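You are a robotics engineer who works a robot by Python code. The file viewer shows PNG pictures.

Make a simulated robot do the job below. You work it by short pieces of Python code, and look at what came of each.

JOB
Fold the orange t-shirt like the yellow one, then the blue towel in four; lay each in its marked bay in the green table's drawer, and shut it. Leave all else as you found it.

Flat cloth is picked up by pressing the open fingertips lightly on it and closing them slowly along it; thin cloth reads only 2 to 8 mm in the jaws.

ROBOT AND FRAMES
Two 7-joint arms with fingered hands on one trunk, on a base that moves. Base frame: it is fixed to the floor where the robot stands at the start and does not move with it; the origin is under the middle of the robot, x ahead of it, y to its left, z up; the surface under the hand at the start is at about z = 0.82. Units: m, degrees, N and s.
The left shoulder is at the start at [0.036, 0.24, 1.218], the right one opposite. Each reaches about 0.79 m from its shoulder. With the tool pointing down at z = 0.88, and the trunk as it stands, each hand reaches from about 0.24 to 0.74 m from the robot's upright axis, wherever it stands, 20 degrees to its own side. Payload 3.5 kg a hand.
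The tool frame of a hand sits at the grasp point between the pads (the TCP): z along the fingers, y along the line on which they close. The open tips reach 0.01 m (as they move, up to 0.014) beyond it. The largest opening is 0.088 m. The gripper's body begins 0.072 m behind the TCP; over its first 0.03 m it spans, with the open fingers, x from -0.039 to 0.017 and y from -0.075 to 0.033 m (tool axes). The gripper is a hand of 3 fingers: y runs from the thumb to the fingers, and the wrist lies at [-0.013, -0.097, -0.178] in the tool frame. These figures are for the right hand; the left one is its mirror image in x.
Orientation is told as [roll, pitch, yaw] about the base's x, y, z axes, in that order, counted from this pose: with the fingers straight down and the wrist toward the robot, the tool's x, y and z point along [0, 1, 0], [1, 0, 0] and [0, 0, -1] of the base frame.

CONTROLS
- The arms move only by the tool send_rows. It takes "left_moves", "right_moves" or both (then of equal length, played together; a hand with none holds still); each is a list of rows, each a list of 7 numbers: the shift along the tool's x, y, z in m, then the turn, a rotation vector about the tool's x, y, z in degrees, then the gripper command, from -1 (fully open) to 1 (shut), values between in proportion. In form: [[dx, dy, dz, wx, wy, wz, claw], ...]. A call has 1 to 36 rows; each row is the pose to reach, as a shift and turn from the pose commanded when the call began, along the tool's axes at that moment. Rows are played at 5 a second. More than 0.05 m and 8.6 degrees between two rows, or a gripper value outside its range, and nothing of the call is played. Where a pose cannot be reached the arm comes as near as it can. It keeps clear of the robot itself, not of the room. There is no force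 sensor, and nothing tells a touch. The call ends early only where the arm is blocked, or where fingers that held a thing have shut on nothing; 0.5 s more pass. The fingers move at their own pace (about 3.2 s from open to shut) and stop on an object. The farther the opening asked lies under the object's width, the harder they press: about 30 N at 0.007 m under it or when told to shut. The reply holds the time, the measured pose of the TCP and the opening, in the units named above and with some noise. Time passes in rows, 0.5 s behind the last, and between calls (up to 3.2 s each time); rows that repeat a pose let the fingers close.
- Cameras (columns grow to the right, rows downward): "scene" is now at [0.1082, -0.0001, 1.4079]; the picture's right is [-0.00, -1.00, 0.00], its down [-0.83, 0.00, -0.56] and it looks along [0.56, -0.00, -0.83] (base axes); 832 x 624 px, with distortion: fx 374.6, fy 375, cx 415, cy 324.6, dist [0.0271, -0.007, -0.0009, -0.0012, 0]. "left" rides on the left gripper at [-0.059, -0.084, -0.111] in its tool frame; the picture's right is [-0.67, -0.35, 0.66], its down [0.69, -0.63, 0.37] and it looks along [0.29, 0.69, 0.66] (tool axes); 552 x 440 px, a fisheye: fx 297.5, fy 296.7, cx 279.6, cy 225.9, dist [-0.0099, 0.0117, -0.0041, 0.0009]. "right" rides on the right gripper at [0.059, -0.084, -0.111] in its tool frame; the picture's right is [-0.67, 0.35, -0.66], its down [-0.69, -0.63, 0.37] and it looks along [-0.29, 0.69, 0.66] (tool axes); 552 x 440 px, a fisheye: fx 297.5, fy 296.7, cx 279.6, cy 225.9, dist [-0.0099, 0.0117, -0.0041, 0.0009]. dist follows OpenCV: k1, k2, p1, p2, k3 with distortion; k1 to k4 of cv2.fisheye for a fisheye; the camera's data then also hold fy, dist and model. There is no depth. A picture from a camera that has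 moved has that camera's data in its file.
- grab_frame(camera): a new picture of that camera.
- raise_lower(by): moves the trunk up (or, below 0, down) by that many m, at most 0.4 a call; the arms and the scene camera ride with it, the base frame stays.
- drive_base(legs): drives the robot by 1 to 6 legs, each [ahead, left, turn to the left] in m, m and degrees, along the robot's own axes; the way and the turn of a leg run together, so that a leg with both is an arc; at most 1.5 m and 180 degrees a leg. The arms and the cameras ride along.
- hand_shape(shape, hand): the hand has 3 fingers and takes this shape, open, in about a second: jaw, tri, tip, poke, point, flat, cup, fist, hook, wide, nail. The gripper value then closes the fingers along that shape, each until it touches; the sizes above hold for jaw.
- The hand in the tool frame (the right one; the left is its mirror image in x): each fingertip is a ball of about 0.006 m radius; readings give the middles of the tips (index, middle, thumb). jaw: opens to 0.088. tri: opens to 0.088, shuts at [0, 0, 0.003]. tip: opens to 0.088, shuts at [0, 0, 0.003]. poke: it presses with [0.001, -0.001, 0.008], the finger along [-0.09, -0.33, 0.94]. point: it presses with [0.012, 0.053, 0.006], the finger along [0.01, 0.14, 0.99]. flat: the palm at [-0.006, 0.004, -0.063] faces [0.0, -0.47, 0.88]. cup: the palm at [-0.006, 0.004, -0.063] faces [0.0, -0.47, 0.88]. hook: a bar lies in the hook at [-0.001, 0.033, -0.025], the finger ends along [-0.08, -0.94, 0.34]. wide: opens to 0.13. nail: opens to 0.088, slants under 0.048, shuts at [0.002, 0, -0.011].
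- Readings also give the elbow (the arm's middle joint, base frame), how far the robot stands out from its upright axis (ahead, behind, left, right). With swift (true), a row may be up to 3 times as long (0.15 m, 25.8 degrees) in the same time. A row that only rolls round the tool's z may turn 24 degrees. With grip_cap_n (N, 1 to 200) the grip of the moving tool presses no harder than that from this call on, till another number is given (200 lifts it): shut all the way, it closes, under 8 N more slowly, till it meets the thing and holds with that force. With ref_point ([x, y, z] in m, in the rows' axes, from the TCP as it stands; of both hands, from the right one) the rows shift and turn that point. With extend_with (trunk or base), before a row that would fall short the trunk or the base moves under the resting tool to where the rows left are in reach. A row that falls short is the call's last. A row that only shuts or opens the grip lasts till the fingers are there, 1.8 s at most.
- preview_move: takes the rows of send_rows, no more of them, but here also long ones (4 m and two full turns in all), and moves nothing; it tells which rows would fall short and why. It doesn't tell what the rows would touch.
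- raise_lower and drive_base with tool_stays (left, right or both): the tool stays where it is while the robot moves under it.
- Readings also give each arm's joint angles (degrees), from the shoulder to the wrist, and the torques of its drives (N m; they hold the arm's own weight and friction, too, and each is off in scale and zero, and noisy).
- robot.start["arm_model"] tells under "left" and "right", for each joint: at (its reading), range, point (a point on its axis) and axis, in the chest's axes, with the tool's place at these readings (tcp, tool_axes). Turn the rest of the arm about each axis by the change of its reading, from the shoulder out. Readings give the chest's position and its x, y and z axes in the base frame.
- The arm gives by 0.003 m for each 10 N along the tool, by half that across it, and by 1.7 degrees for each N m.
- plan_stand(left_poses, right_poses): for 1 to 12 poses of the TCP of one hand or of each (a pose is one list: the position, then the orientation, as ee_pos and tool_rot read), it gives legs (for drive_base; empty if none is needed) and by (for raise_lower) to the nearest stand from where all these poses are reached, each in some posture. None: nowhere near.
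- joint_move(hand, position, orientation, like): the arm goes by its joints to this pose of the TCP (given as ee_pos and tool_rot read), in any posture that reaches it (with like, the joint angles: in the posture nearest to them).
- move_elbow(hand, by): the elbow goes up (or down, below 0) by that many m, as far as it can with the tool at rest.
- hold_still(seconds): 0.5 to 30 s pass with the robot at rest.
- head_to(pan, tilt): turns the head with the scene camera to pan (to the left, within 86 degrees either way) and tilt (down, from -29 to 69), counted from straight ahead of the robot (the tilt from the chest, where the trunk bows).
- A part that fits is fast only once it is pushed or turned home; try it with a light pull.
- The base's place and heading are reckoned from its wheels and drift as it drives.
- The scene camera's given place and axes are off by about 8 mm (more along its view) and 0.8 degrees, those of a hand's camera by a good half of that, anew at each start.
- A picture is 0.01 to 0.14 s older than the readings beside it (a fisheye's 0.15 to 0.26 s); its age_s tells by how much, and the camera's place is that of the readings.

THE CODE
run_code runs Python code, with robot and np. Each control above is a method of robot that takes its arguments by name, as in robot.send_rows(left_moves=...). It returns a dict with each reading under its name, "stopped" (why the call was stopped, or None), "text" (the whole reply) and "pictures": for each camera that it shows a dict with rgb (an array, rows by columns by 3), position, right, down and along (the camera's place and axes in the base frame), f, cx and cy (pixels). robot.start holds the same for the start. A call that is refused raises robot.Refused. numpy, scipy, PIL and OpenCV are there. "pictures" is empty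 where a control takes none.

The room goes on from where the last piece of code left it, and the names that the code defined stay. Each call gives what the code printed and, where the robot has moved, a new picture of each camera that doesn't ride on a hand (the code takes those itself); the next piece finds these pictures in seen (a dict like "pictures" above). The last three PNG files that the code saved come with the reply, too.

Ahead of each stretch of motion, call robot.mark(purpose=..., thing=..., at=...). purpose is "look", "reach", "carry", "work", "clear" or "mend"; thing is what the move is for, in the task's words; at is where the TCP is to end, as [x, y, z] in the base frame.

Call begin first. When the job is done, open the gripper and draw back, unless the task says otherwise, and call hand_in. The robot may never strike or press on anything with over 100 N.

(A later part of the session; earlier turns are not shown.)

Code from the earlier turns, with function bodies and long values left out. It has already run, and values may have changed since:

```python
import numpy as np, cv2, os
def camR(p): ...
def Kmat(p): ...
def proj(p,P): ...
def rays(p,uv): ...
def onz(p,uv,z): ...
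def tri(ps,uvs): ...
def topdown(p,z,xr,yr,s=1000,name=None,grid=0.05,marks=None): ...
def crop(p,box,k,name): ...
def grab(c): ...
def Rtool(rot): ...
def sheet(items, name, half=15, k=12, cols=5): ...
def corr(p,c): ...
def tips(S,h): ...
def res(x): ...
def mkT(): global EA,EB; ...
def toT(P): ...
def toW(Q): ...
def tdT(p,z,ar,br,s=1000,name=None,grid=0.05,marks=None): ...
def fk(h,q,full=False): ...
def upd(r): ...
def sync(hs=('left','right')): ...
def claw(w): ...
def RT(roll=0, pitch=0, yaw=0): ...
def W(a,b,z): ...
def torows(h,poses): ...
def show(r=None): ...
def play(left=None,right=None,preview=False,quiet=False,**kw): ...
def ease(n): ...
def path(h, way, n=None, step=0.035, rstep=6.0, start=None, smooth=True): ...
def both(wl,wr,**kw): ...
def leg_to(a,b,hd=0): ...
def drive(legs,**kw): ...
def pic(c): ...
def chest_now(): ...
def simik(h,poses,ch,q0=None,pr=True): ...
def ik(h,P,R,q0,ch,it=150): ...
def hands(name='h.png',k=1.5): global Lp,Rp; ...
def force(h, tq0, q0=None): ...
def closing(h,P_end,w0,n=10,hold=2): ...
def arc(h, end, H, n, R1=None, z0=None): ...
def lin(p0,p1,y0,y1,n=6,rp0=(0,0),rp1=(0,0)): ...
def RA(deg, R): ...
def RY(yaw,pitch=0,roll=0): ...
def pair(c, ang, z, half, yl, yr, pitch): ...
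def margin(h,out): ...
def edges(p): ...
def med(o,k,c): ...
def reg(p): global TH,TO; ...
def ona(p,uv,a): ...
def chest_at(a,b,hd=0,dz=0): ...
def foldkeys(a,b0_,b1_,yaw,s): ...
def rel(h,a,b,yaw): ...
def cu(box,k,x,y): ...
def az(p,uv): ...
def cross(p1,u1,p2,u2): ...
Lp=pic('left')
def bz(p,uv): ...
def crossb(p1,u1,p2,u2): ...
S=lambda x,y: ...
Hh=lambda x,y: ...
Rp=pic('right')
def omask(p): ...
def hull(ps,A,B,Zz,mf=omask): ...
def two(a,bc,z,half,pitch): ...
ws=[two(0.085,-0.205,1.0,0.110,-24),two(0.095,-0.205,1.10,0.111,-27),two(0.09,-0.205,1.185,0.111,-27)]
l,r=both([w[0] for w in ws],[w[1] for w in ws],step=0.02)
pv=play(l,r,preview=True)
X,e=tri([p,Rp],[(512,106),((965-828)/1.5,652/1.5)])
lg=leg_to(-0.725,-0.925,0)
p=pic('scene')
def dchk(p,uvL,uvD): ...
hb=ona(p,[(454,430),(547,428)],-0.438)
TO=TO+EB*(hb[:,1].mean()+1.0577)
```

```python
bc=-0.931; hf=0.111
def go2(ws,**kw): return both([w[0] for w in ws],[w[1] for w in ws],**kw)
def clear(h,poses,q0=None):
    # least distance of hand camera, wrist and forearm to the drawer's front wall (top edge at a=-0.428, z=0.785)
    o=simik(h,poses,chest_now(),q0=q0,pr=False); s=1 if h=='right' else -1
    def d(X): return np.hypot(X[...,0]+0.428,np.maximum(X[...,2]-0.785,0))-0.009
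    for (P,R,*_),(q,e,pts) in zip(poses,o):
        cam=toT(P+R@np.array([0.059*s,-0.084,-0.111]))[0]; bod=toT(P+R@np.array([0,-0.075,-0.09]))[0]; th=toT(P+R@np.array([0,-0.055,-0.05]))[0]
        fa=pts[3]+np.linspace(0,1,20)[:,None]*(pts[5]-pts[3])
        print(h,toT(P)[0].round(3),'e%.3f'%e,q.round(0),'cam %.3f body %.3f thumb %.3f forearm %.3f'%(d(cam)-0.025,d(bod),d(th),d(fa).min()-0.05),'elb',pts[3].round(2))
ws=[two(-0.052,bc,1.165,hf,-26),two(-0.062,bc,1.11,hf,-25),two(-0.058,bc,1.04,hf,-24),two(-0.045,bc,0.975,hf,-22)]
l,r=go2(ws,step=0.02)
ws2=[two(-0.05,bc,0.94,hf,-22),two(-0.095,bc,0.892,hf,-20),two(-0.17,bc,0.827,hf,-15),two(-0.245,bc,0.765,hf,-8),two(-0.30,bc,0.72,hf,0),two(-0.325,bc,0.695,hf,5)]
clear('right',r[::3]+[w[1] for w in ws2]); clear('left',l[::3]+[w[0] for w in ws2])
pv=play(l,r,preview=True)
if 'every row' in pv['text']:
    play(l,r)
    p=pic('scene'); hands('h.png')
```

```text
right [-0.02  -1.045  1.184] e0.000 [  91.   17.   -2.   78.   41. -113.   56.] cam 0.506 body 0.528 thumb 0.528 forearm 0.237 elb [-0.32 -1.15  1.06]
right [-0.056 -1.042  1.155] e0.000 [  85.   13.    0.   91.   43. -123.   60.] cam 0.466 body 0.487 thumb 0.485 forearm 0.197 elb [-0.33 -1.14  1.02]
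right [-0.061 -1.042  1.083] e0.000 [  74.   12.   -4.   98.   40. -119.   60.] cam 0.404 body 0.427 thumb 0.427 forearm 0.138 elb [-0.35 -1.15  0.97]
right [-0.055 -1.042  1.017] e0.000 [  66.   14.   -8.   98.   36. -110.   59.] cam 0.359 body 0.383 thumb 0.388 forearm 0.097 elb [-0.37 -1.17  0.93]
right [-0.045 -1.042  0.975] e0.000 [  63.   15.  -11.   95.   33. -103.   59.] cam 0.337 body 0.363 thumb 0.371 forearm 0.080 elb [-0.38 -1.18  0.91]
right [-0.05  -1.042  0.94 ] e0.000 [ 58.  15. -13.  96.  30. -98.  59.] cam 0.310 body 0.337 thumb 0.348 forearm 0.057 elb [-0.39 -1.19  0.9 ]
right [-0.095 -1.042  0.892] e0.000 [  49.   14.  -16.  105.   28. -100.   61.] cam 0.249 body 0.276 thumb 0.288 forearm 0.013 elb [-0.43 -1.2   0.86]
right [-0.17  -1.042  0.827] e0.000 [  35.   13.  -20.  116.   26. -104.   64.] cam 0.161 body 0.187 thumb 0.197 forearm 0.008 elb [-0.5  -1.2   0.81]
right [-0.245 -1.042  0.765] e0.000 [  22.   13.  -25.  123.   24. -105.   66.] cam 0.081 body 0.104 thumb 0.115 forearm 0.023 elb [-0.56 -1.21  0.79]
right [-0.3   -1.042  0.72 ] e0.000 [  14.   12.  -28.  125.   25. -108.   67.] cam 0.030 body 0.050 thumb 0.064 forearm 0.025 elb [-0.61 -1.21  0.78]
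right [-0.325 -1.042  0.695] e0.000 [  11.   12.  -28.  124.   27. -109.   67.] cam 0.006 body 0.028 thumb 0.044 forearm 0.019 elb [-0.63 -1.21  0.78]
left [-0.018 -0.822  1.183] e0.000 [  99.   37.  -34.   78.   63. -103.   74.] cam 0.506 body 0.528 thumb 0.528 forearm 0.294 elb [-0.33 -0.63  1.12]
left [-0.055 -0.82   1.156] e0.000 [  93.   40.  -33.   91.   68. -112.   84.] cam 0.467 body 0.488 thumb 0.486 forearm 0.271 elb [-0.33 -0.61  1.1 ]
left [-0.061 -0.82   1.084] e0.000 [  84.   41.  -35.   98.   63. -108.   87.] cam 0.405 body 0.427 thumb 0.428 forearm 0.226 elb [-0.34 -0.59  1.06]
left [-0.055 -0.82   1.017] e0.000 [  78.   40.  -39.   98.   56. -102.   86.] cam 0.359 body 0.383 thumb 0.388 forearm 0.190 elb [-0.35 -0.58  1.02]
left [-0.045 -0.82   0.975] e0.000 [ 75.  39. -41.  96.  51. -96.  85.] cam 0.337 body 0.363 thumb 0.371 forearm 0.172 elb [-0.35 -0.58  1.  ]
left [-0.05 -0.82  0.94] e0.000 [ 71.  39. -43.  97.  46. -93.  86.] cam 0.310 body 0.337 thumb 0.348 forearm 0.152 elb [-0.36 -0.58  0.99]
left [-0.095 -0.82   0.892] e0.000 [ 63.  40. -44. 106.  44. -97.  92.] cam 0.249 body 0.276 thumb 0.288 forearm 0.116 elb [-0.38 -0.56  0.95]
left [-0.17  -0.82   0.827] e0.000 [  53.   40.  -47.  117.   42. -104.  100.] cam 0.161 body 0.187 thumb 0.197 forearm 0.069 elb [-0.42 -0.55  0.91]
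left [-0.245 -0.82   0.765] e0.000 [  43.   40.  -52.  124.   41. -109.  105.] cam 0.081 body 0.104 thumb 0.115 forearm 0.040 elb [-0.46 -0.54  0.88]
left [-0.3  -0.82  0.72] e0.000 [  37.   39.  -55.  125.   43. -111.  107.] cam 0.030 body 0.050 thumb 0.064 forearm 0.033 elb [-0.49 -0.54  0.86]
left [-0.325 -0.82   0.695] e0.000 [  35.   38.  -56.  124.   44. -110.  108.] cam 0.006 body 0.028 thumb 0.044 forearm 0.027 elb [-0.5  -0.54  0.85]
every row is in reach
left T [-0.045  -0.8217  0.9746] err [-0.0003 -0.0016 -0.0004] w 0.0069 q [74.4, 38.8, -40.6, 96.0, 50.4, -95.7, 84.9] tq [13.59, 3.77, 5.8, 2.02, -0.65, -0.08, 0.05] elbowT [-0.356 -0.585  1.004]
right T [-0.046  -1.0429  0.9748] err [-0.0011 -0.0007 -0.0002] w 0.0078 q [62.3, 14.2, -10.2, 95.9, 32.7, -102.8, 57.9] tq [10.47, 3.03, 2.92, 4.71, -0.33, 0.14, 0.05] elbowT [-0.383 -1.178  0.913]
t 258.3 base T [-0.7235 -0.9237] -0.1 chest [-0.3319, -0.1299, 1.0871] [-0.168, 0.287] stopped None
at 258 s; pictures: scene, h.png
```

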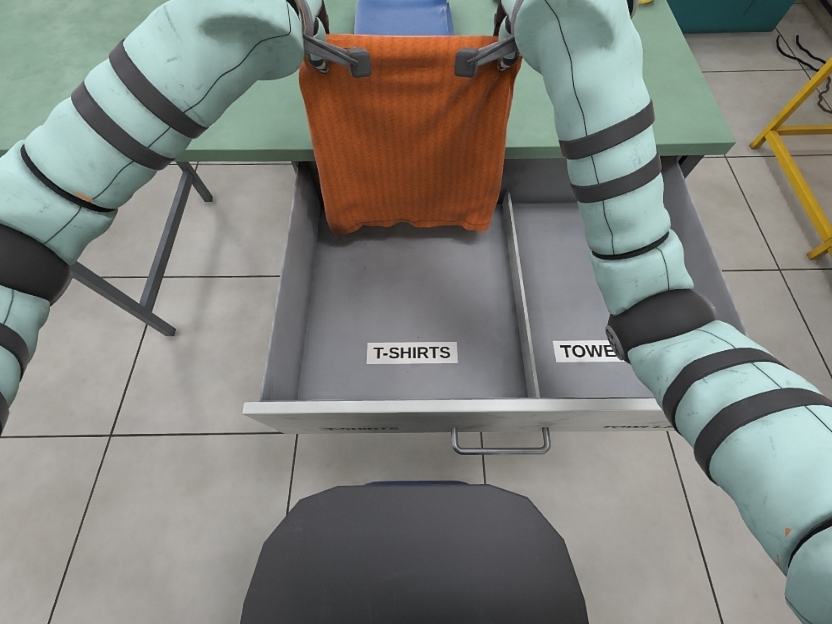

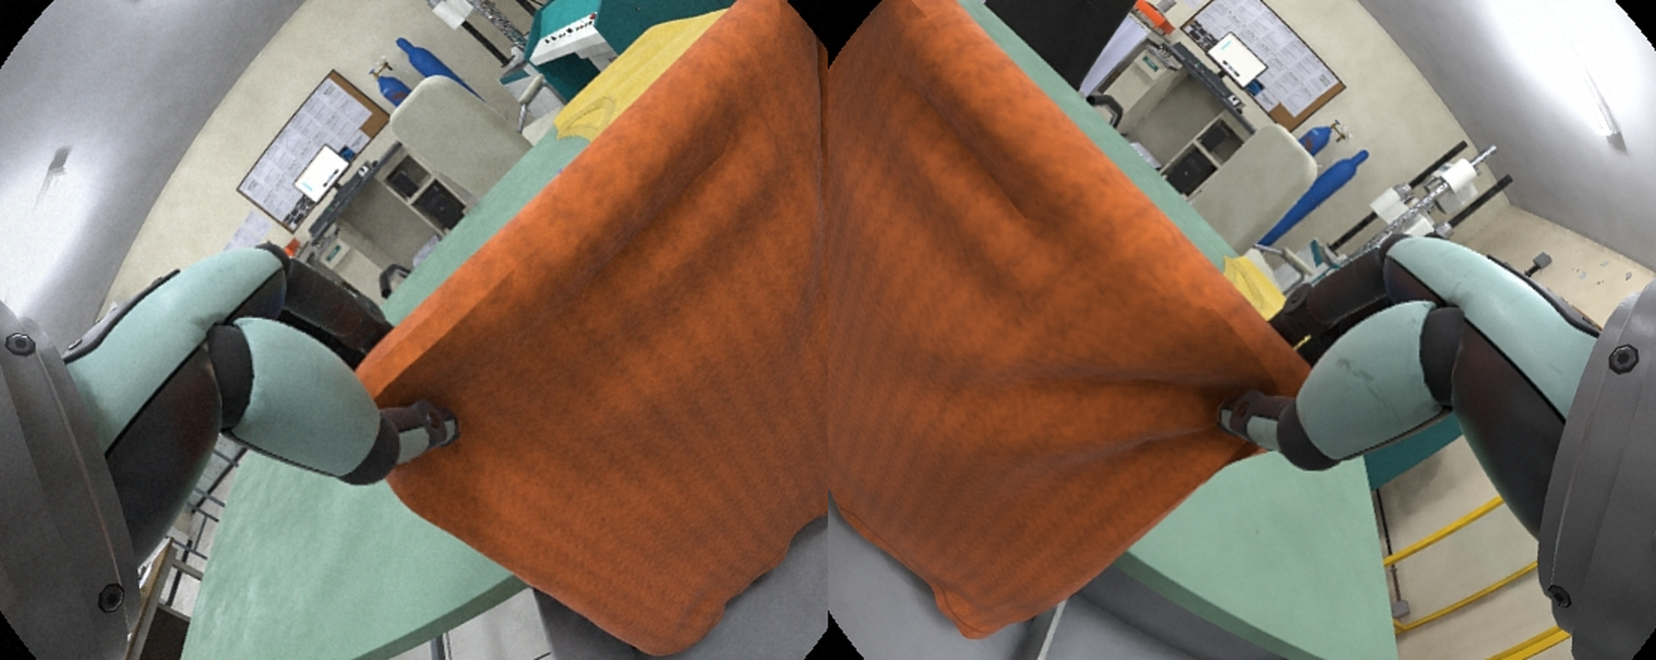

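```python
X,e=tri([p,Rp],[(484,231),((972-828)/1.5,638/1.5)]); print('hem R',toT(X),e)
X,e=tri([p,Lp],[(338,235),(660/1.5,655/1.5)]); print('hem L',toT(X),e)
upd(robot.move_elbow(hand='right',by=0.08)); show()
ws2=[two(-0.045,bc,0.945,hf,-22),two(-0.085,bc,0.897,hf,-20),two(-0.16,bc,0.832,hf,-15),two(-0.235,bc,0.77,hf,-6),two(-0.29,bc,0.725,hf,3),two(-0.325,bc,0.695,hf,10)]
clear('right',[w[1] for w in ws2])
```

```text
hem R [[-0.0749 -1.0645  0.6912]] [0.0008660891808802434, 0.0008660891808803291]
hem L [[-0.067  -0.7757  0.6781]] [0.008485111755437822, 0.008485111755437839]
left T [-0.0457 -0.8221  0.9747] err [-0.0011 -0.0019 -0.0003] w 0.0069 q [74.6, 38.7, -40.5, 95.7, 51.1, -96.0, 84.8] tq [13.65, 3.88, 5.94, 2.07, -0.56, -0.11, 0.04] elbowT [-0.356 -0.586  1.005]
right T [-0.0458 -1.0426  0.975 ] err [-0.0009 -0.0004  0.    ] w 0.0078 q [72.0, 37.7, -36.7, 96.3, 49.4, -96.1, 81.6] tq [11.08, 4.1, 6.34, 2.49, -0.6, 0.05, 0.06] elbowT [-0.363 -1.269  0.992]
t 260.1 base T [-0.7235 -0.9237] -0.1 chest [-0.3323, -0.13, 1.0876] [-0.168, 0.287] stopped None
right [-0.045 -1.042  0.945] e0.000 [ 69.  37. -39.  95.  46. -92.  81.] cam 0.317 body 0.344 thumb 0.355 forearm 0.143 elb [-0.37 -1.27  0.98]
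right [-0.085 -1.042  0.897] e0.000 [ 62.  38. -40. 103.  43. -95.  86.] cam 0.260 body 0.287 thumb 0.299 forearm 0.107 elb [-0.39 -1.28  0.95]
right [-0.16  -1.042  0.832] e0.000 [  51.   38.  -43.  115.   42. -102.   93.] cam 0.172 body 0.198 thumb 0.209 forearm 0.061 elb [-0.43 -1.3   0.91]
right [-0.235 -1.042  0.77 ] e0.000 [  42.   38.  -46.  122.   44. -108.   98.] cam 0.097 body 0.119 thumb 0.127 forearm 0.038 elb [-0.47 -1.31  0.87]
right [-0.29  -1.042  0.725] e0.000 [  36.   37.  -48.  123.   47. -111.  101.] cam 0.048 body 0.067 thumb 0.077 forearm 0.033 elb [-0.5  -1.31  0.86]
right [-0.325 -1.042  0.695] e0.000 [  33.   37.  -49.  123.   51. -112.  102.] cam 0.018 body 0.037 thumb 0.049 forearm 0.026 elb [-0.51 -1.31  0.85]
at 260 s; pictures: scene
```

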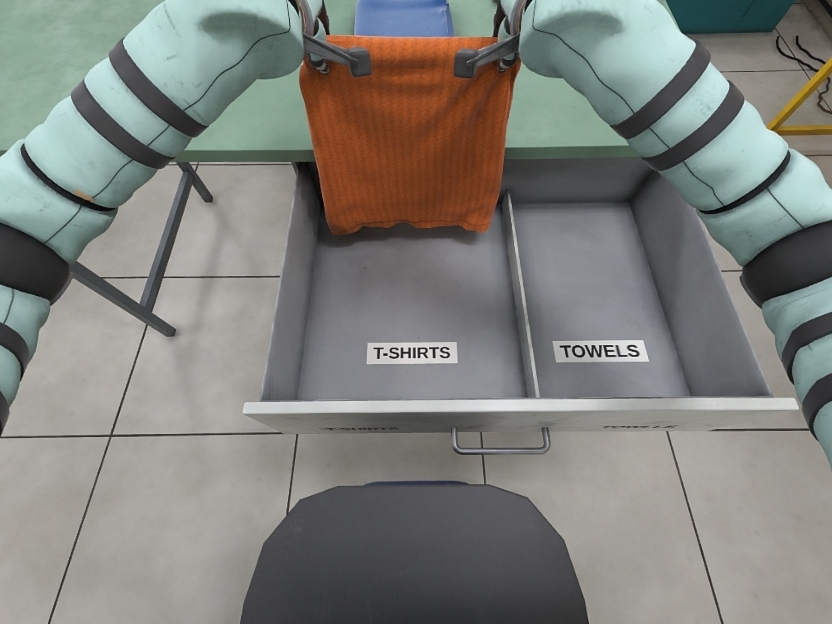

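```python
ws=[two(-0.026,bc,0.962,hf,-22),two(-0.034,bc,0.935,hf,-22),two(-0.075,bc,0.895,hf,-20),two(-0.15,bc,0.83,hf,-15),two(-0.225,bc,0.768,hf,-6)]
l,r=go2(ws,step=0.018)
pv=play(l,r,preview=True)
if 'every row' in pv['text']:
    play(l,r)
    p=pic('scene'); hands('h.png'); crop(p,(230,150,630,470),3,'c1.png')
```

```text
every row is in reach
left T [-0.2255 -0.8217  0.7684] err [-0.0008 -0.0016  0.0004] w 0.0069 q [45.7, 38.6, -49.2, 119.6, 45.0, -107.1, 101.8] tq [8.9, 2.84, 4.67, 3.48, -0.48, -0.16, 0.03] elbowT [-0.451 -0.546  0.886]
right T [-0.2249 -1.0425  0.7673] err [-0.     -0.0005 -0.0007] w 0.0074 q [42.2, 37.7, -45.1, 119.7, 43.5, -105.9, 96.8] tq [7.13, 3.4, 4.72, 4.23, -0.41, -0.09, 0.0] elbowT [-0.468 -1.307  0.875]
t 265.2 base T [-0.7235 -0.9237] -0.1 chest [-0.3333, -0.1299, 1.0874] [-0.168, 0.287] stopped None
at 265 s; pictures: scene, h.png, c1.png
```

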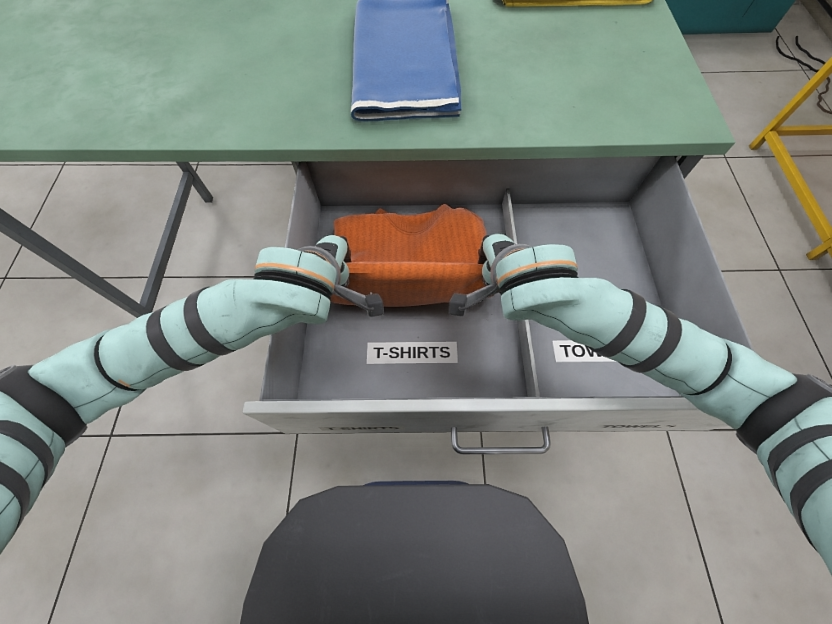

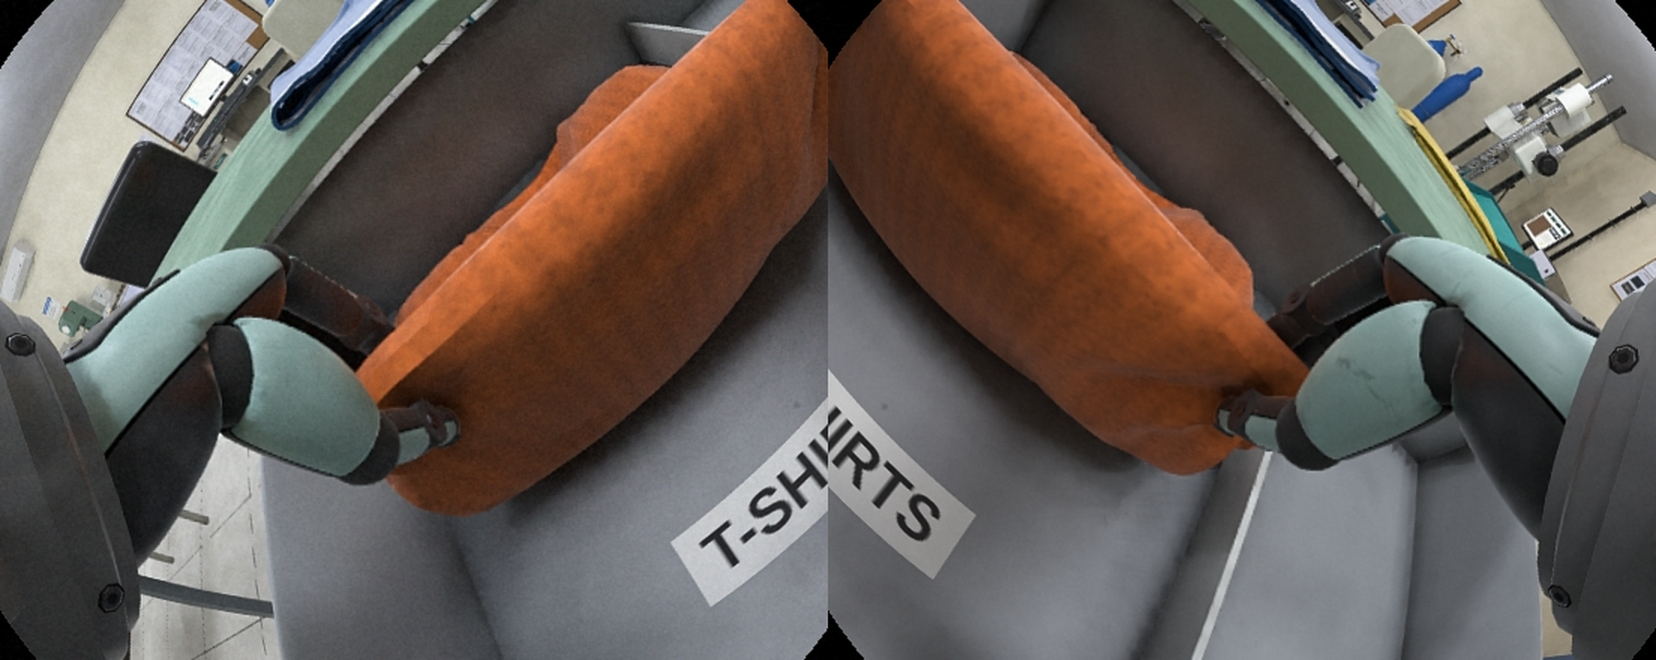

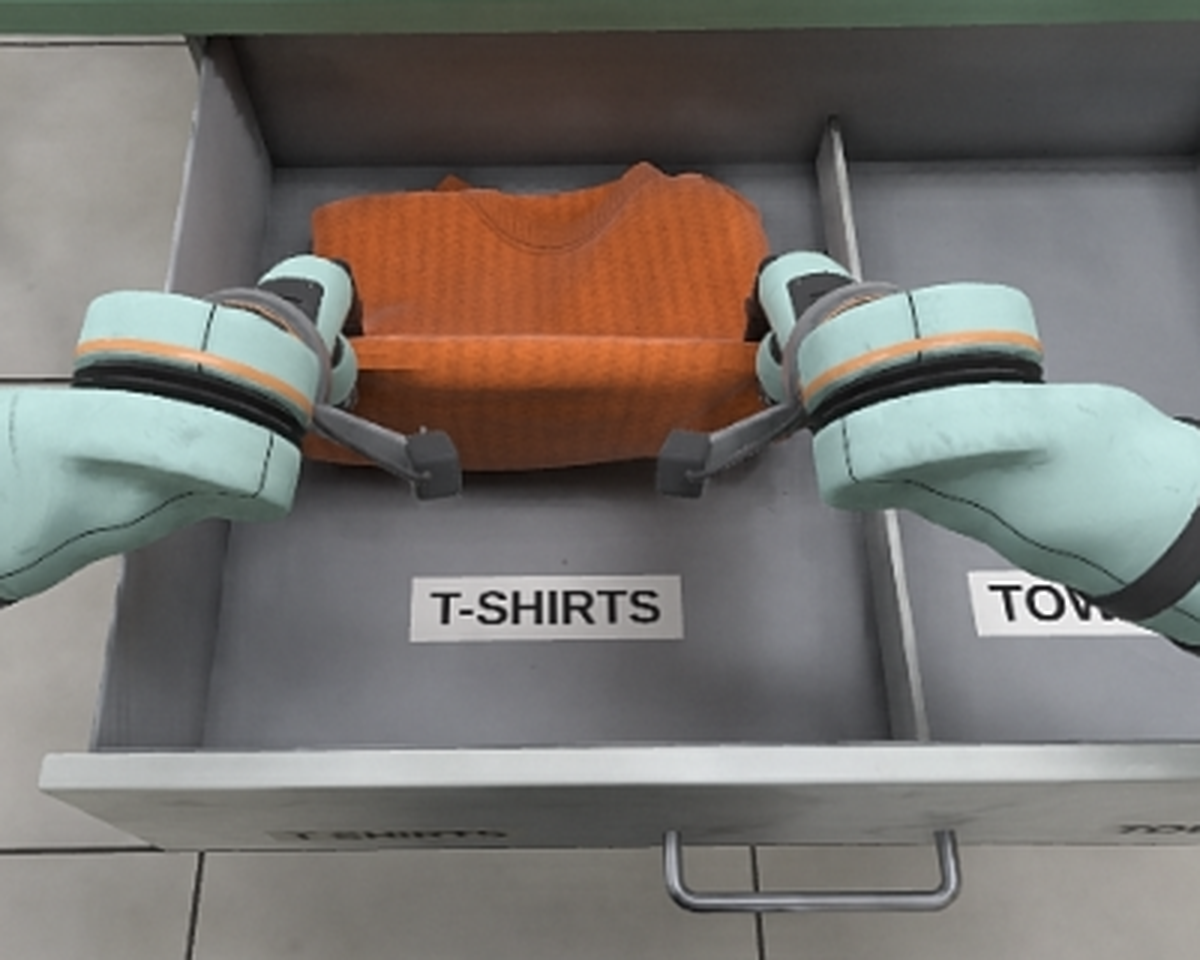

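```python
print(toT(onz(p,[(336,219),(410,214),(470,210)],0.655)).round(3))
ws=[two(-0.27,bc,0.728,hf,0),two(-0.303,bc,0.696,hf,5),two(-0.318,bc,0.676,hf,8)]
l,r=go2(ws,step=0.015)
clear('right',r[::2]+r[-1:])
pv=play(l,r,preview=True)
if 'every row' in pv['text']:
    play(l,r)
    p=pic('scene'); hands('h.png'); crop(p,(230,150,630,470),3,'c1.png')
```

```text
[[-0.011 -0.771  0.655]
 [ 0.001 -0.923  0.655]
 [ 0.009 -1.048  0.655]]
right [-0.232 -1.042  0.762] e0.000 [  42.   37.  -46.  120.   44. -106.   97.] cam 0.096 body 0.119 thumb 0.129 forearm 0.037 elb [-0.47 -1.31  0.87]
right [-0.254 -1.042  0.743] e0.000 [  39.   37.  -47.  121.   44. -107.   98.] cam 0.074 body 0.097 thumb 0.108 forearm 0.035 elb [-0.48 -1.31  0.86]
right [-0.281 -1.042  0.718] e0.000 [  36.   37.  -49.  121.   44. -107.   99.] cam 0.047 body 0.070 thumb 0.085 forearm 0.030 elb [-0.5  -1.31  0.86]
right [-0.305 -1.042  0.694] e0.000 [  33.   37.  -50.  121.   44. -107.   99.] cam 0.023 body 0.048 thumb 0.064 forearm 0.023 elb [-0.51 -1.31  0.85]
right [-0.318 -1.042  0.676] e0.000 [  32.   37.  -51.  119.   44. -105.   99.] cam 0.010 body 0.039 thumb 0.053 forearm 0.015 elb [-0.52 -1.31  0.85]
right [-0.318 -1.042  0.676] e0.000 [  32.   37.  -51.  119.   44. -105.   99.] cam 0.010 body 0.039 thumb 0.053 forearm 0.015 elb [-0.52 -1.31  0.85]
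every row is in reach
left T [-0.3179 -0.8212  0.676 ] err [-0.0002 -0.0012  0.    ] w 0.0067 q [35.6, 37.3, -55.5, 119.5, 45.5, -106.7, 104.8] tq [7.06, 2.7, 3.82, 3.91, -0.32, -0.16, 0.0] elbowT [-0.499 -0.542  0.853]
right T [-0.3186 -1.0429  0.6759] err [-0.0007 -0.0008 -0.0001] w 0.0064 q [31.9, 37.2, -51.2, 120.2, 44.1, -105.1, 99.3] tq [5.38, 2.91, 3.99, 4.59, -0.26, -0.11, 0.0] elbowT [-0.518 -1.314  0.846]
t 271.2 base T [-0.7235 -0.9237] -0.1 chest [-0.3337, -0.1298, 1.0867] [-0.168, 0.287] stopped None
at 271 s; pictures: scene, h.png, c1.png
```

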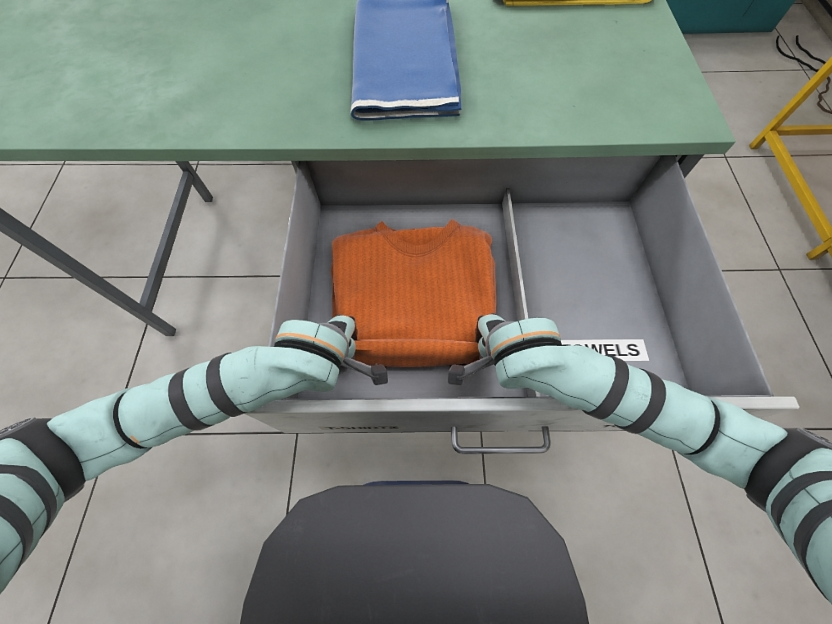

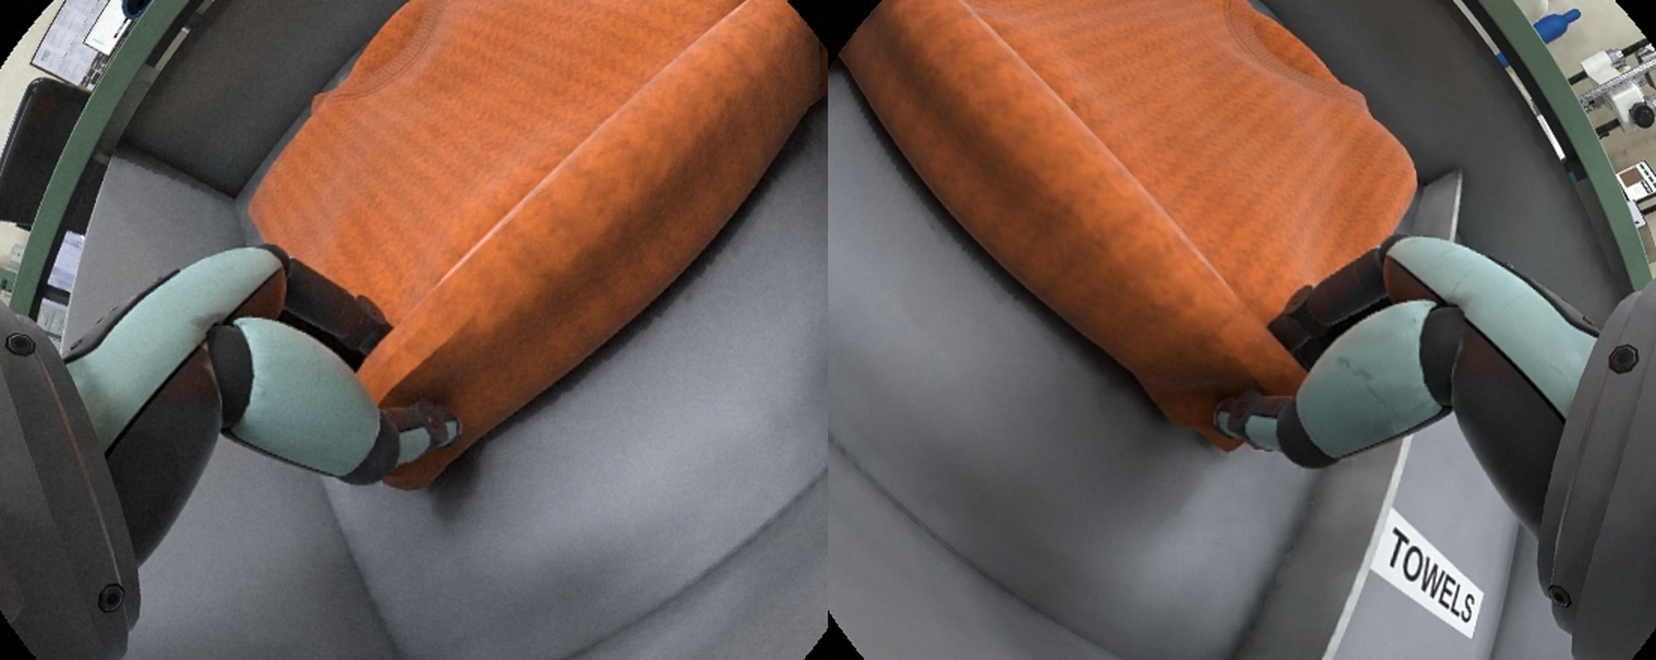

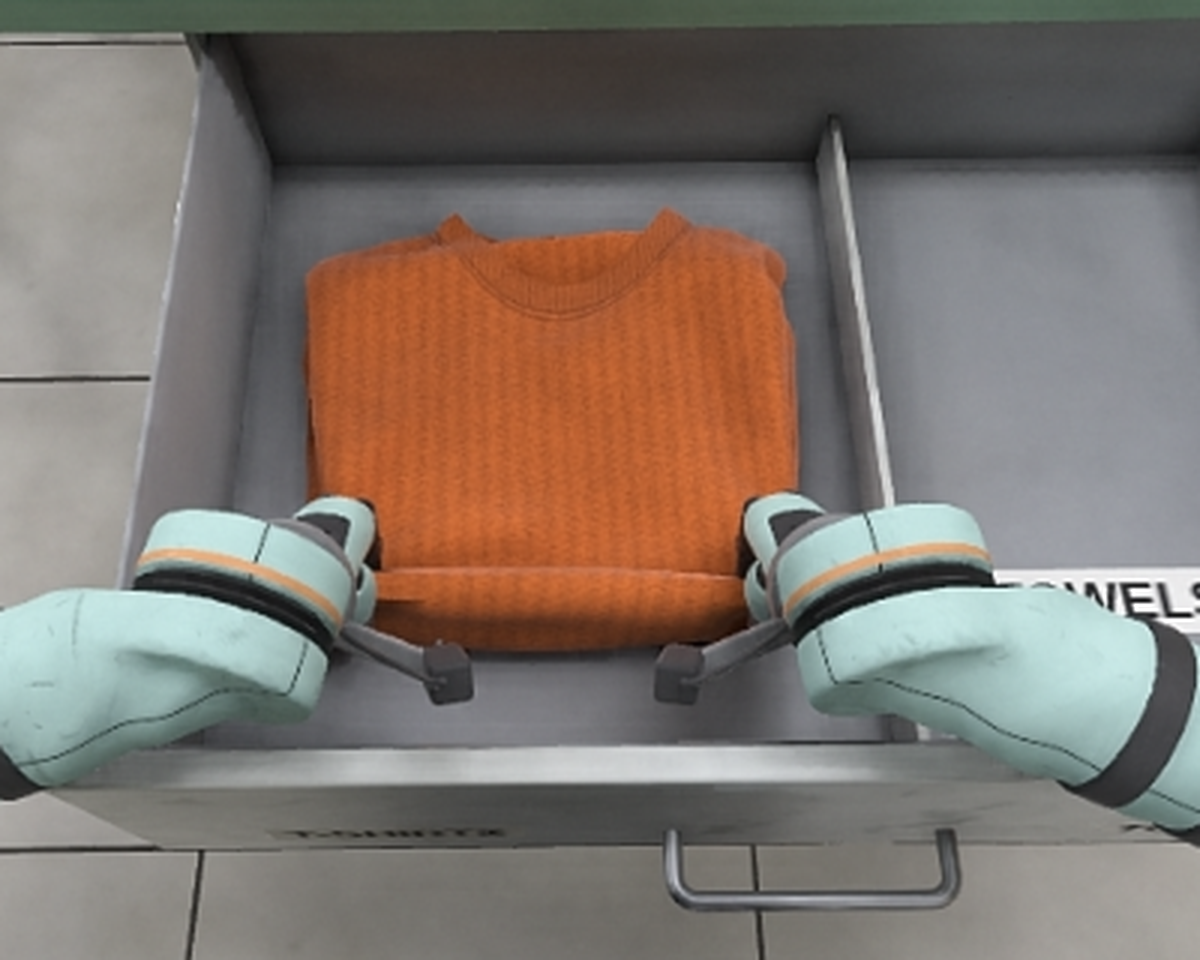

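```python
c1=claw(0.038)
def wc(ws,c): return [((w[0][0],w[0][1],c),(w[1][0],w[1][1],c)) for w in ws]
l0,r0=go2(wc([two(-0.326,bc,0.677,hf,10)],c1),step=0.002,rstep=1)
l0=path('left',[(*two(-0.328,bc,0.677,hf,10)[0],c1)],n=6); r0=path('right',[(*two(-0.328,bc,0.677,hf,10)[1],c1)],n=6)
ws=wc([two(-0.346,bc,0.686,hf,15),two(-0.361,bc,0.712,hf,19),two(-0.352,bc,0.76,hf,14),two(-0.29,bc,0.83,hf,0),two(-0.20,bc,0.87,hf,-12)],c1)
l=path('left',[w[0] for w in ws],n=16,start=l0[-1],step=0.02,rstep=3); r=path('right',[w[1] for w in ws],n=16,start=r0[-1],step=0.02,rstep=3)
clear('right',r[:10])
pv=play(l0+l,r0+r,preview=True)
if 'every row' in pv['text']:
    robot.mark(purpose='clear',thing='orange t-shirt',at=list(map(float,r[-1][0])))
    play(l0+l,r0+r)
    p=pic('scene'); hands('h.png'); crop(p,(230,150,630,470),3,'c1.png')
```

```text
right [-0.334 -1.042  0.678] e0.000 [  31.   36.  -50.  121.   49. -110.  101.] cam 0.005 body 0.030 thumb 0.041 forearm 0.018 elb [-0.52 -1.31  0.84]
right [-0.342 -1.042  0.683] e0.000 [  31.   36.  -49.  122.   53. -113.  102.] cam 0.006 body 0.026 thumb 0.036 forearm 0.021 elb [-0.52 -1.31  0.84]
right [-0.351 -1.042  0.691] e0.000 [  31.   36.  -48.  124.   58. -117.  104.] cam 0.011 body 0.024 thumb 0.029 forearm 0.026 elb [-0.52 -1.31  0.84]
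right [-0.361 -1.042  0.709] e0.000 [  32.   36.  -46.  126.   66. -125.  108.] cam 0.027 body 0.033 thumb 0.022 forearm 0.034 elb [-0.52 -1.31  0.84]
right [-0.359 -1.042  0.73 ] e0.000 [  33.   36.  -45.  129.   70. -130.  112.] cam 0.044 body 0.049 thumb 0.023 forearm 0.038 elb [-0.51 -1.31  0.85]
right [-0.354 -1.042  0.753] e0.000 [  35.   36.  -44.  132.   74. -135.  116.] cam 0.065 body 0.069 thumb 0.036 forearm 0.038 elb [-0.5  -1.31  0.85]
right [-0.346 -1.042  0.773] e0.000 [  37.   36.  -43.  135.   76. -138.  119.] cam 0.082 body 0.086 thumb 0.053 forearm 0.035 elb [-0.49 -1.31  0.86]
right [-0.332 -1.042  0.794] e0.000 [  39.   36.  -42.  136.   76. -140.  120.] cam 0.099 body 0.105 thumb 0.073 forearm 0.034 elb [-0.48 -1.3   0.86]
right [-0.313 -1.042  0.812] e0.000 [  42.   36.  -41.  136.   75. -141.  119.] cam 0.115 body 0.122 thumb 0.094 forearm 0.035 elb [-0.47 -1.3   0.87]
right [-0.294 -1.042  0.827] e0.000 [  44.   36.  -40.  135.   73. -139.  117.] cam 0.129 body 0.137 thumb 0.113 forearm 0.037 elb [-0.46 -1.3   0.88]
every row is in reach
left T [-0.1993 -0.8217  0.8697] err [ 0.0004 -0.0018 -0.0003] w 0.0363 q [55.3, 39.9, -42.7, 124.5, 57.7, -120.1, 106.2] tq [9.31, 3.45, 4.71, 2.84, -0.53, -0.08, 0.05] elbowT [-0.412 -0.552  0.924]
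right T [-0.1997 -1.0432  0.8701] err [ 0.     -0.0012  0.0001] w 0.0373 q [51.8, 38.9, -38.4, 125.2, 56.2, -119.2, 101.1] tq [7.47, 4.16, 5.01, 3.39, -0.46, -0.02, 0.05] elbowT [-0.427 -1.303  0.911]
t 279.5 base T [-0.7235 -0.9237] -0.1 chest [-0.333, -0.1299, 1.0869] [-0.168, 0.287] stopped None
at 279 s; pictures: scene, h.png, c1.png
```

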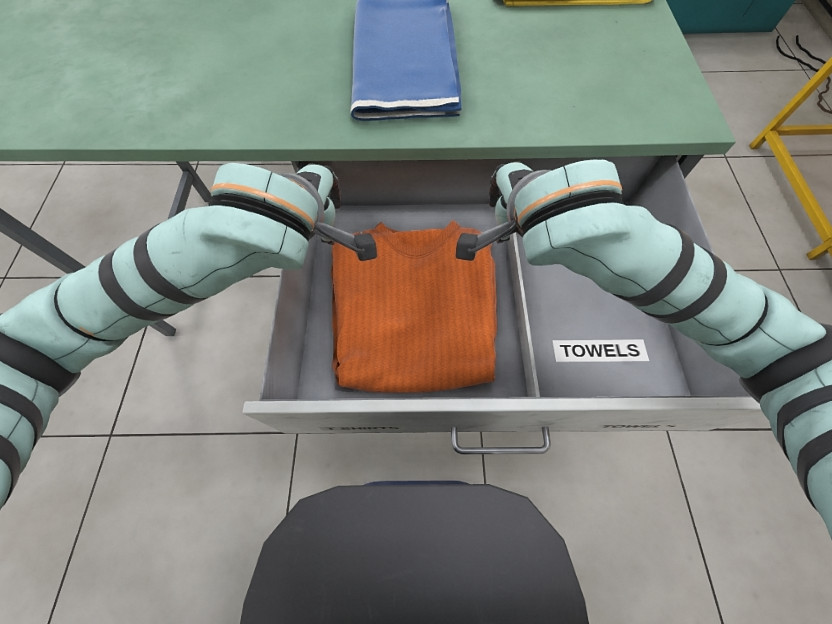

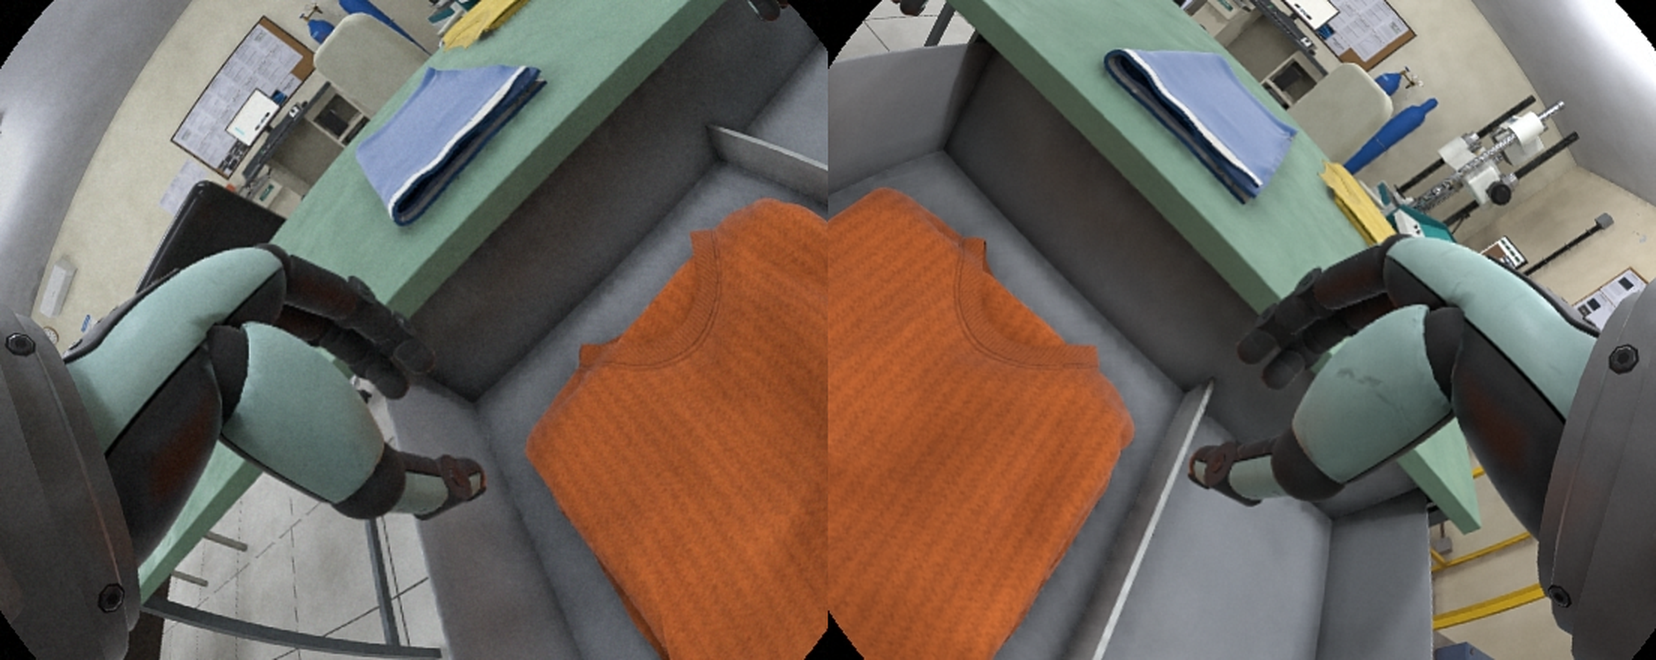

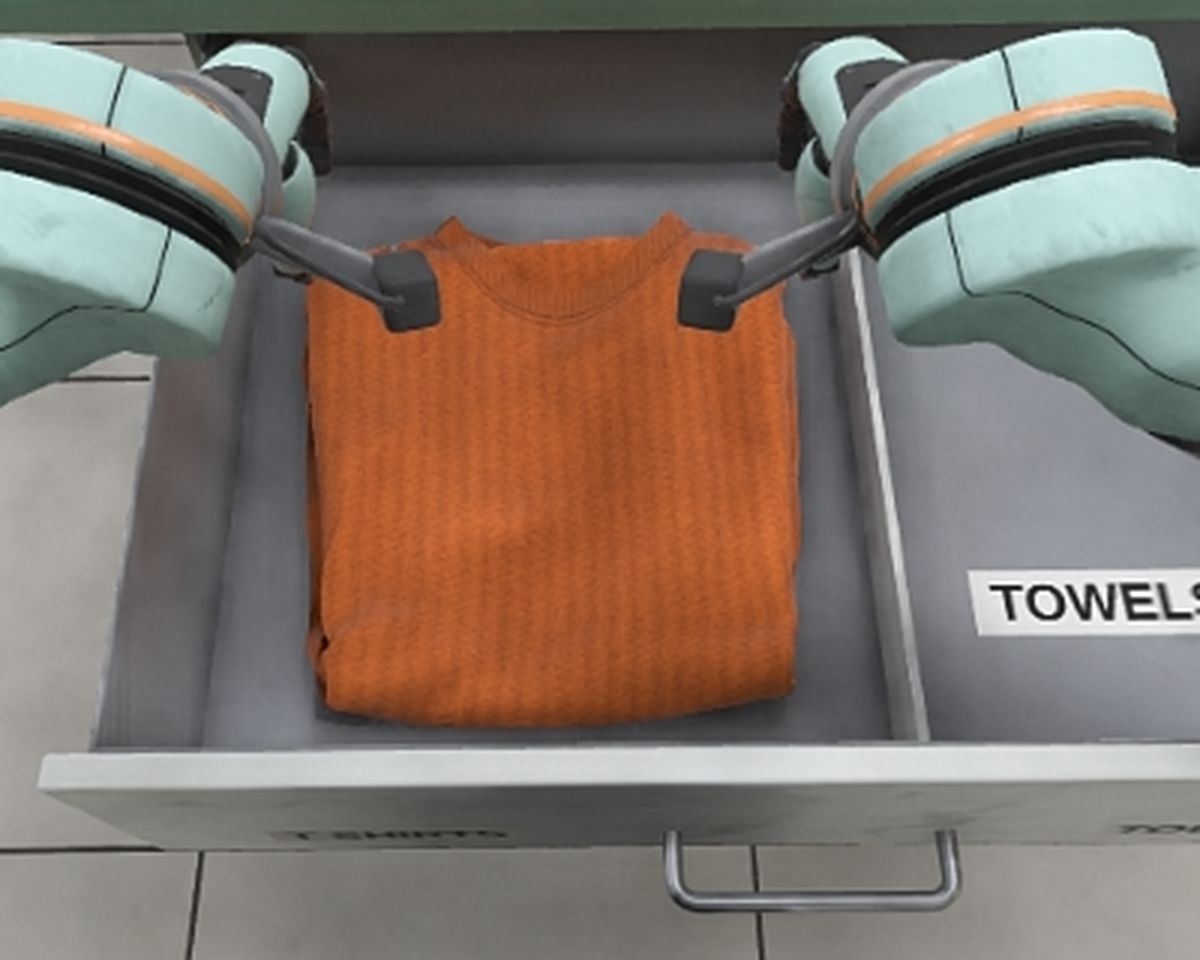

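```python
P10=p
tdT(p,0.655,(-0.45,0.08),(-1.42,-0.68),1300,'td.png')
crop(Lp,(220,20,400,170),5,'c1.png')
def RB(roll,yaw,pitch): return RA(roll,RY(yaw,pitch))
def gap(Pl,Rl,Pr,Rr):
    cl=Pl+Rl@np.array([-0.059,-0.084,-0.111]); cr=Pr+Rr@np.array([0.059,-0.084,-0.111]); return np.linalg.norm(cl-cr)
for pit in(-20,8):
  for rl,yl,rr,yr in[(-15,-8,4,6),(-20,-8,4,6),(-20,-12,5,10)]:
    Rl=RB(rl,yl,pit); Rr=RB(rr,yr,pit); Pl=W(0.1,-0.85,0.835); Pr=W(0.1,-0.988,0.835)
    print(pit,rl,yl,rr,yr,'cam dist %.3f'%gap(Pl,Rl,Pr,Rr),'wrists',toT(Pl+Rl@np.array([0.013,-0.097,-0.178]))[0].round(3),toT(Pr+Rr@np.array([-0.013,-0.097,-0.178]))[0].round(3))
for ba in(-0.66,-0.645):
    ch=chest_at(ba,-0.93,0,-0.13)
    simik('left',[(W(0.10,-0.85,0.835),RB(-18,-8,-18)),(W(0.10,-0.85,1.0),RB(-18,-8,-25)),(W(0.08,-0.85,1.16),RB(-18,-8,-27))],ch)
    simik('right',[(W(0.11,-0.988,0.835),RB(4,6,-18)),(W(0.11,-0.988,1.0),RB(4,6,-25)),(W(0.09,-0.988,1.16),RB(4,6,-27))],ch)
```

```text
-20 -15 -8 4 6 cam dist 0.076 wrists [-0.049 -0.782  0.956] [-0.05  -1.026  0.967]
-20 -20 -8 4 6 cam dist 0.083 wrists [-0.049 -0.772  0.949] [-0.05  -1.026  0.967]
-20 -20 -12 5 10 cam dist 0.101 wrists [-0.046 -0.762  0.946] [-0.047 -1.039  0.965]
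8 -15 -8 4 6 cam dist 0.079 wrists [ 0.031 -0.779  1.012] [ 0.03  -1.022  1.023]
8 -20 -8 4 6 cam dist 0.091 wrists [ 0.031 -0.764  1.006] [ 0.03  -1.022  1.023]
8 -20 -12 5 10 cam dist 0.103 wrists [ 0.033 -0.759  1.004] [ 0.032 -1.03   1.022]
left [ 0.1   -0.85   0.835] e 0.000 [ 74.  24. -52.  43.  54. -32.  49.] elb [-0.31 -0.66  0.99]
left [ 0.1  -0.85  1.  ] e 0.000 [ 81.  33. -46.  61.  53. -50.  64.] elb [-0.3  -0.63  1.05]
left [ 0.08 -0.85  1.16] e 0.000 [ 95.  36. -41.  61.  65. -66.  64.] elb [-0.29 -0.63  1.13]
right [ 0.11  -0.988  0.835] e 0.000 [ 81.  13. -51.  27.  44. -39.  49.] elb [-0.3  -1.13  1.01]
right [ 0.11  -0.988  1.   ] e 0.000 [ 87.  24. -46.  51.  47. -59.  60.] elb [-0.29 -1.18  1.06]
right [ 0.09  -0.988  1.16 ] e 0.000 [101.  27. -40.  49.  58. -73.  57.] elb [-0.29 -1.17  1.14]
left [ 0.1   -0.85   0.835] e 0.000 [ 71.  27. -51.  52.  49. -36.  57.] elb [-0.3  -0.64  0.98]
left [ 0.1  -0.85  1.  ] e 0.000 [ 78.  34. -44.  67.  51. -54.  68.] elb [-0.29 -0.62  1.04]
left [ 0.08 -0.85  1.16] e 0.000 [ 93.  38. -40.  67.  65. -70.  68.] elb [-0.28 -0.62  1.12]
right [ 0.11  -0.988  0.835] e 0.000 [ 77.  18. -51.  41.  40. -46.  58.] elb [-0.29 -1.16  1.  ]
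right [ 0.11  -0.988  1.   ] e 0.000 [ 84.  26. -45.  58.  46. -63.  63.] elb [-0.28 -1.19  1.05]
right [ 0.09  -0.988  1.16 ] e 0.000 [ 98.  28. -39.  57.  58. -78.  61.] elb [-0.27 -1.18  1.14]
at 279 s; pictures: td.png, c1.png
```

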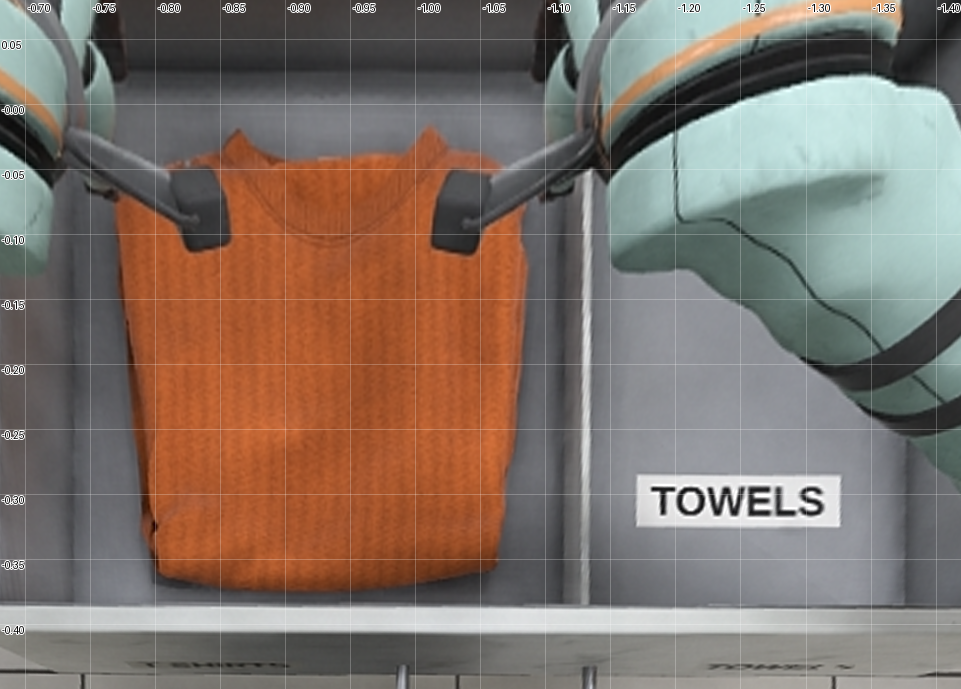

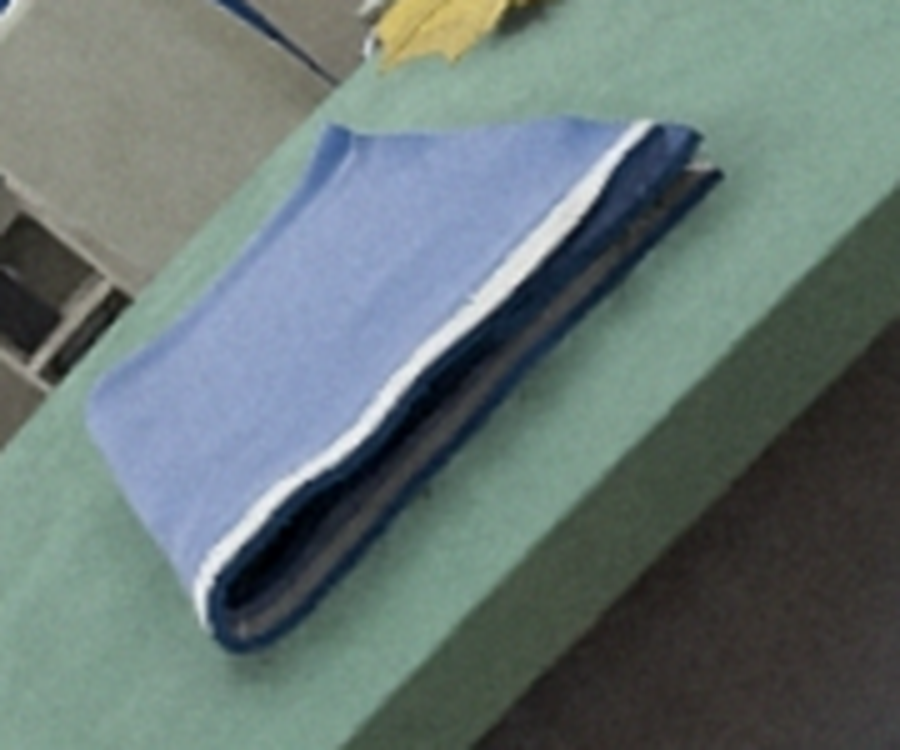

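```python
robot.mark(purpose='reach',thing='blue towel',at=list(map(float,W(0.09,-0.988,0.835))))
drive([leg_to(-0.663,-0.94,0)])
def tw(a,bl,br,z,pitch,da=0.008,c=None): return (W(a,bl,z),RB(-18,-8,pitch),c),(W(a+da,br,z),RB(4,6,pitch),c)
w0=0.05
l,r=go2([tw(-0.05,-0.84,-1.01,0.888,-17,c=claw(0.045)),tw(0.045,-0.853,-0.988,0.885,-20,c=claw(w0))],step=0.03)
pv=play(l,r,preview=True)
if 'every row' in pv['text']:
    play(l,r)
    p=pic('scene'); hands('h.png')
```

```text
left T [-0.1401 -0.8376  0.8706] err [0. 0. 0.] w 0.0363 q [55.3, 40.0, -42.6, 124.7, 57.8, -120.3, 106.3] tq [9.32, 3.33, 4.74, 2.53, -0.55, -0.06, 0.01] elbowT [-0.353 -0.568  0.924]
right T [-0.1402 -1.0592  0.8705] err [0. 0. 0.] w 0.0373 q [51.8, 38.9, -38.4, 125.3, 56.2, -119.3, 101.2] tq [7.26, 4.15, 4.75, 3.01, -0.45, -0.01, -0.01] elbowT [-0.366 -1.319  0.911]
t 281.1 base T [-0.6625 -0.944 ] -0.0 chest [-0.2774, -0.1578, 1.0869] [-0.168, 0.287] stopped None
every row is in reach
left T [ 0.0451 -0.8529  0.8844] err [ 0.0001  0.0001 -0.0006] w 0.049 q [64.2, 37.0, -39.0, 84.6, 43.2, -58.4, 72.2] tq [12.51, 4.48, 5.59, 3.33, -0.33, 0.15, 0.05] elbowT [-0.321 -0.593  0.953]
right T [ 0.0533 -0.9874  0.8849] err [ 0.0004  0.0005 -0.0001] w 0.049 q [72.6, 27.0, -43.7, 76.6, 38.8, -72.7, 73.5] tq [11.06, 4.21, 5.13, 3.45, -0.28, 0.12, 0.05] elbowT [-0.295 -1.23   0.969]
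t 282.9 base T [-0.6628 -0.944 ] -0.0 chest [-0.2758, -0.1577, 1.0863] [-0.168, 0.287] stopped None
at 283 s; pictures: scene, h.png
```

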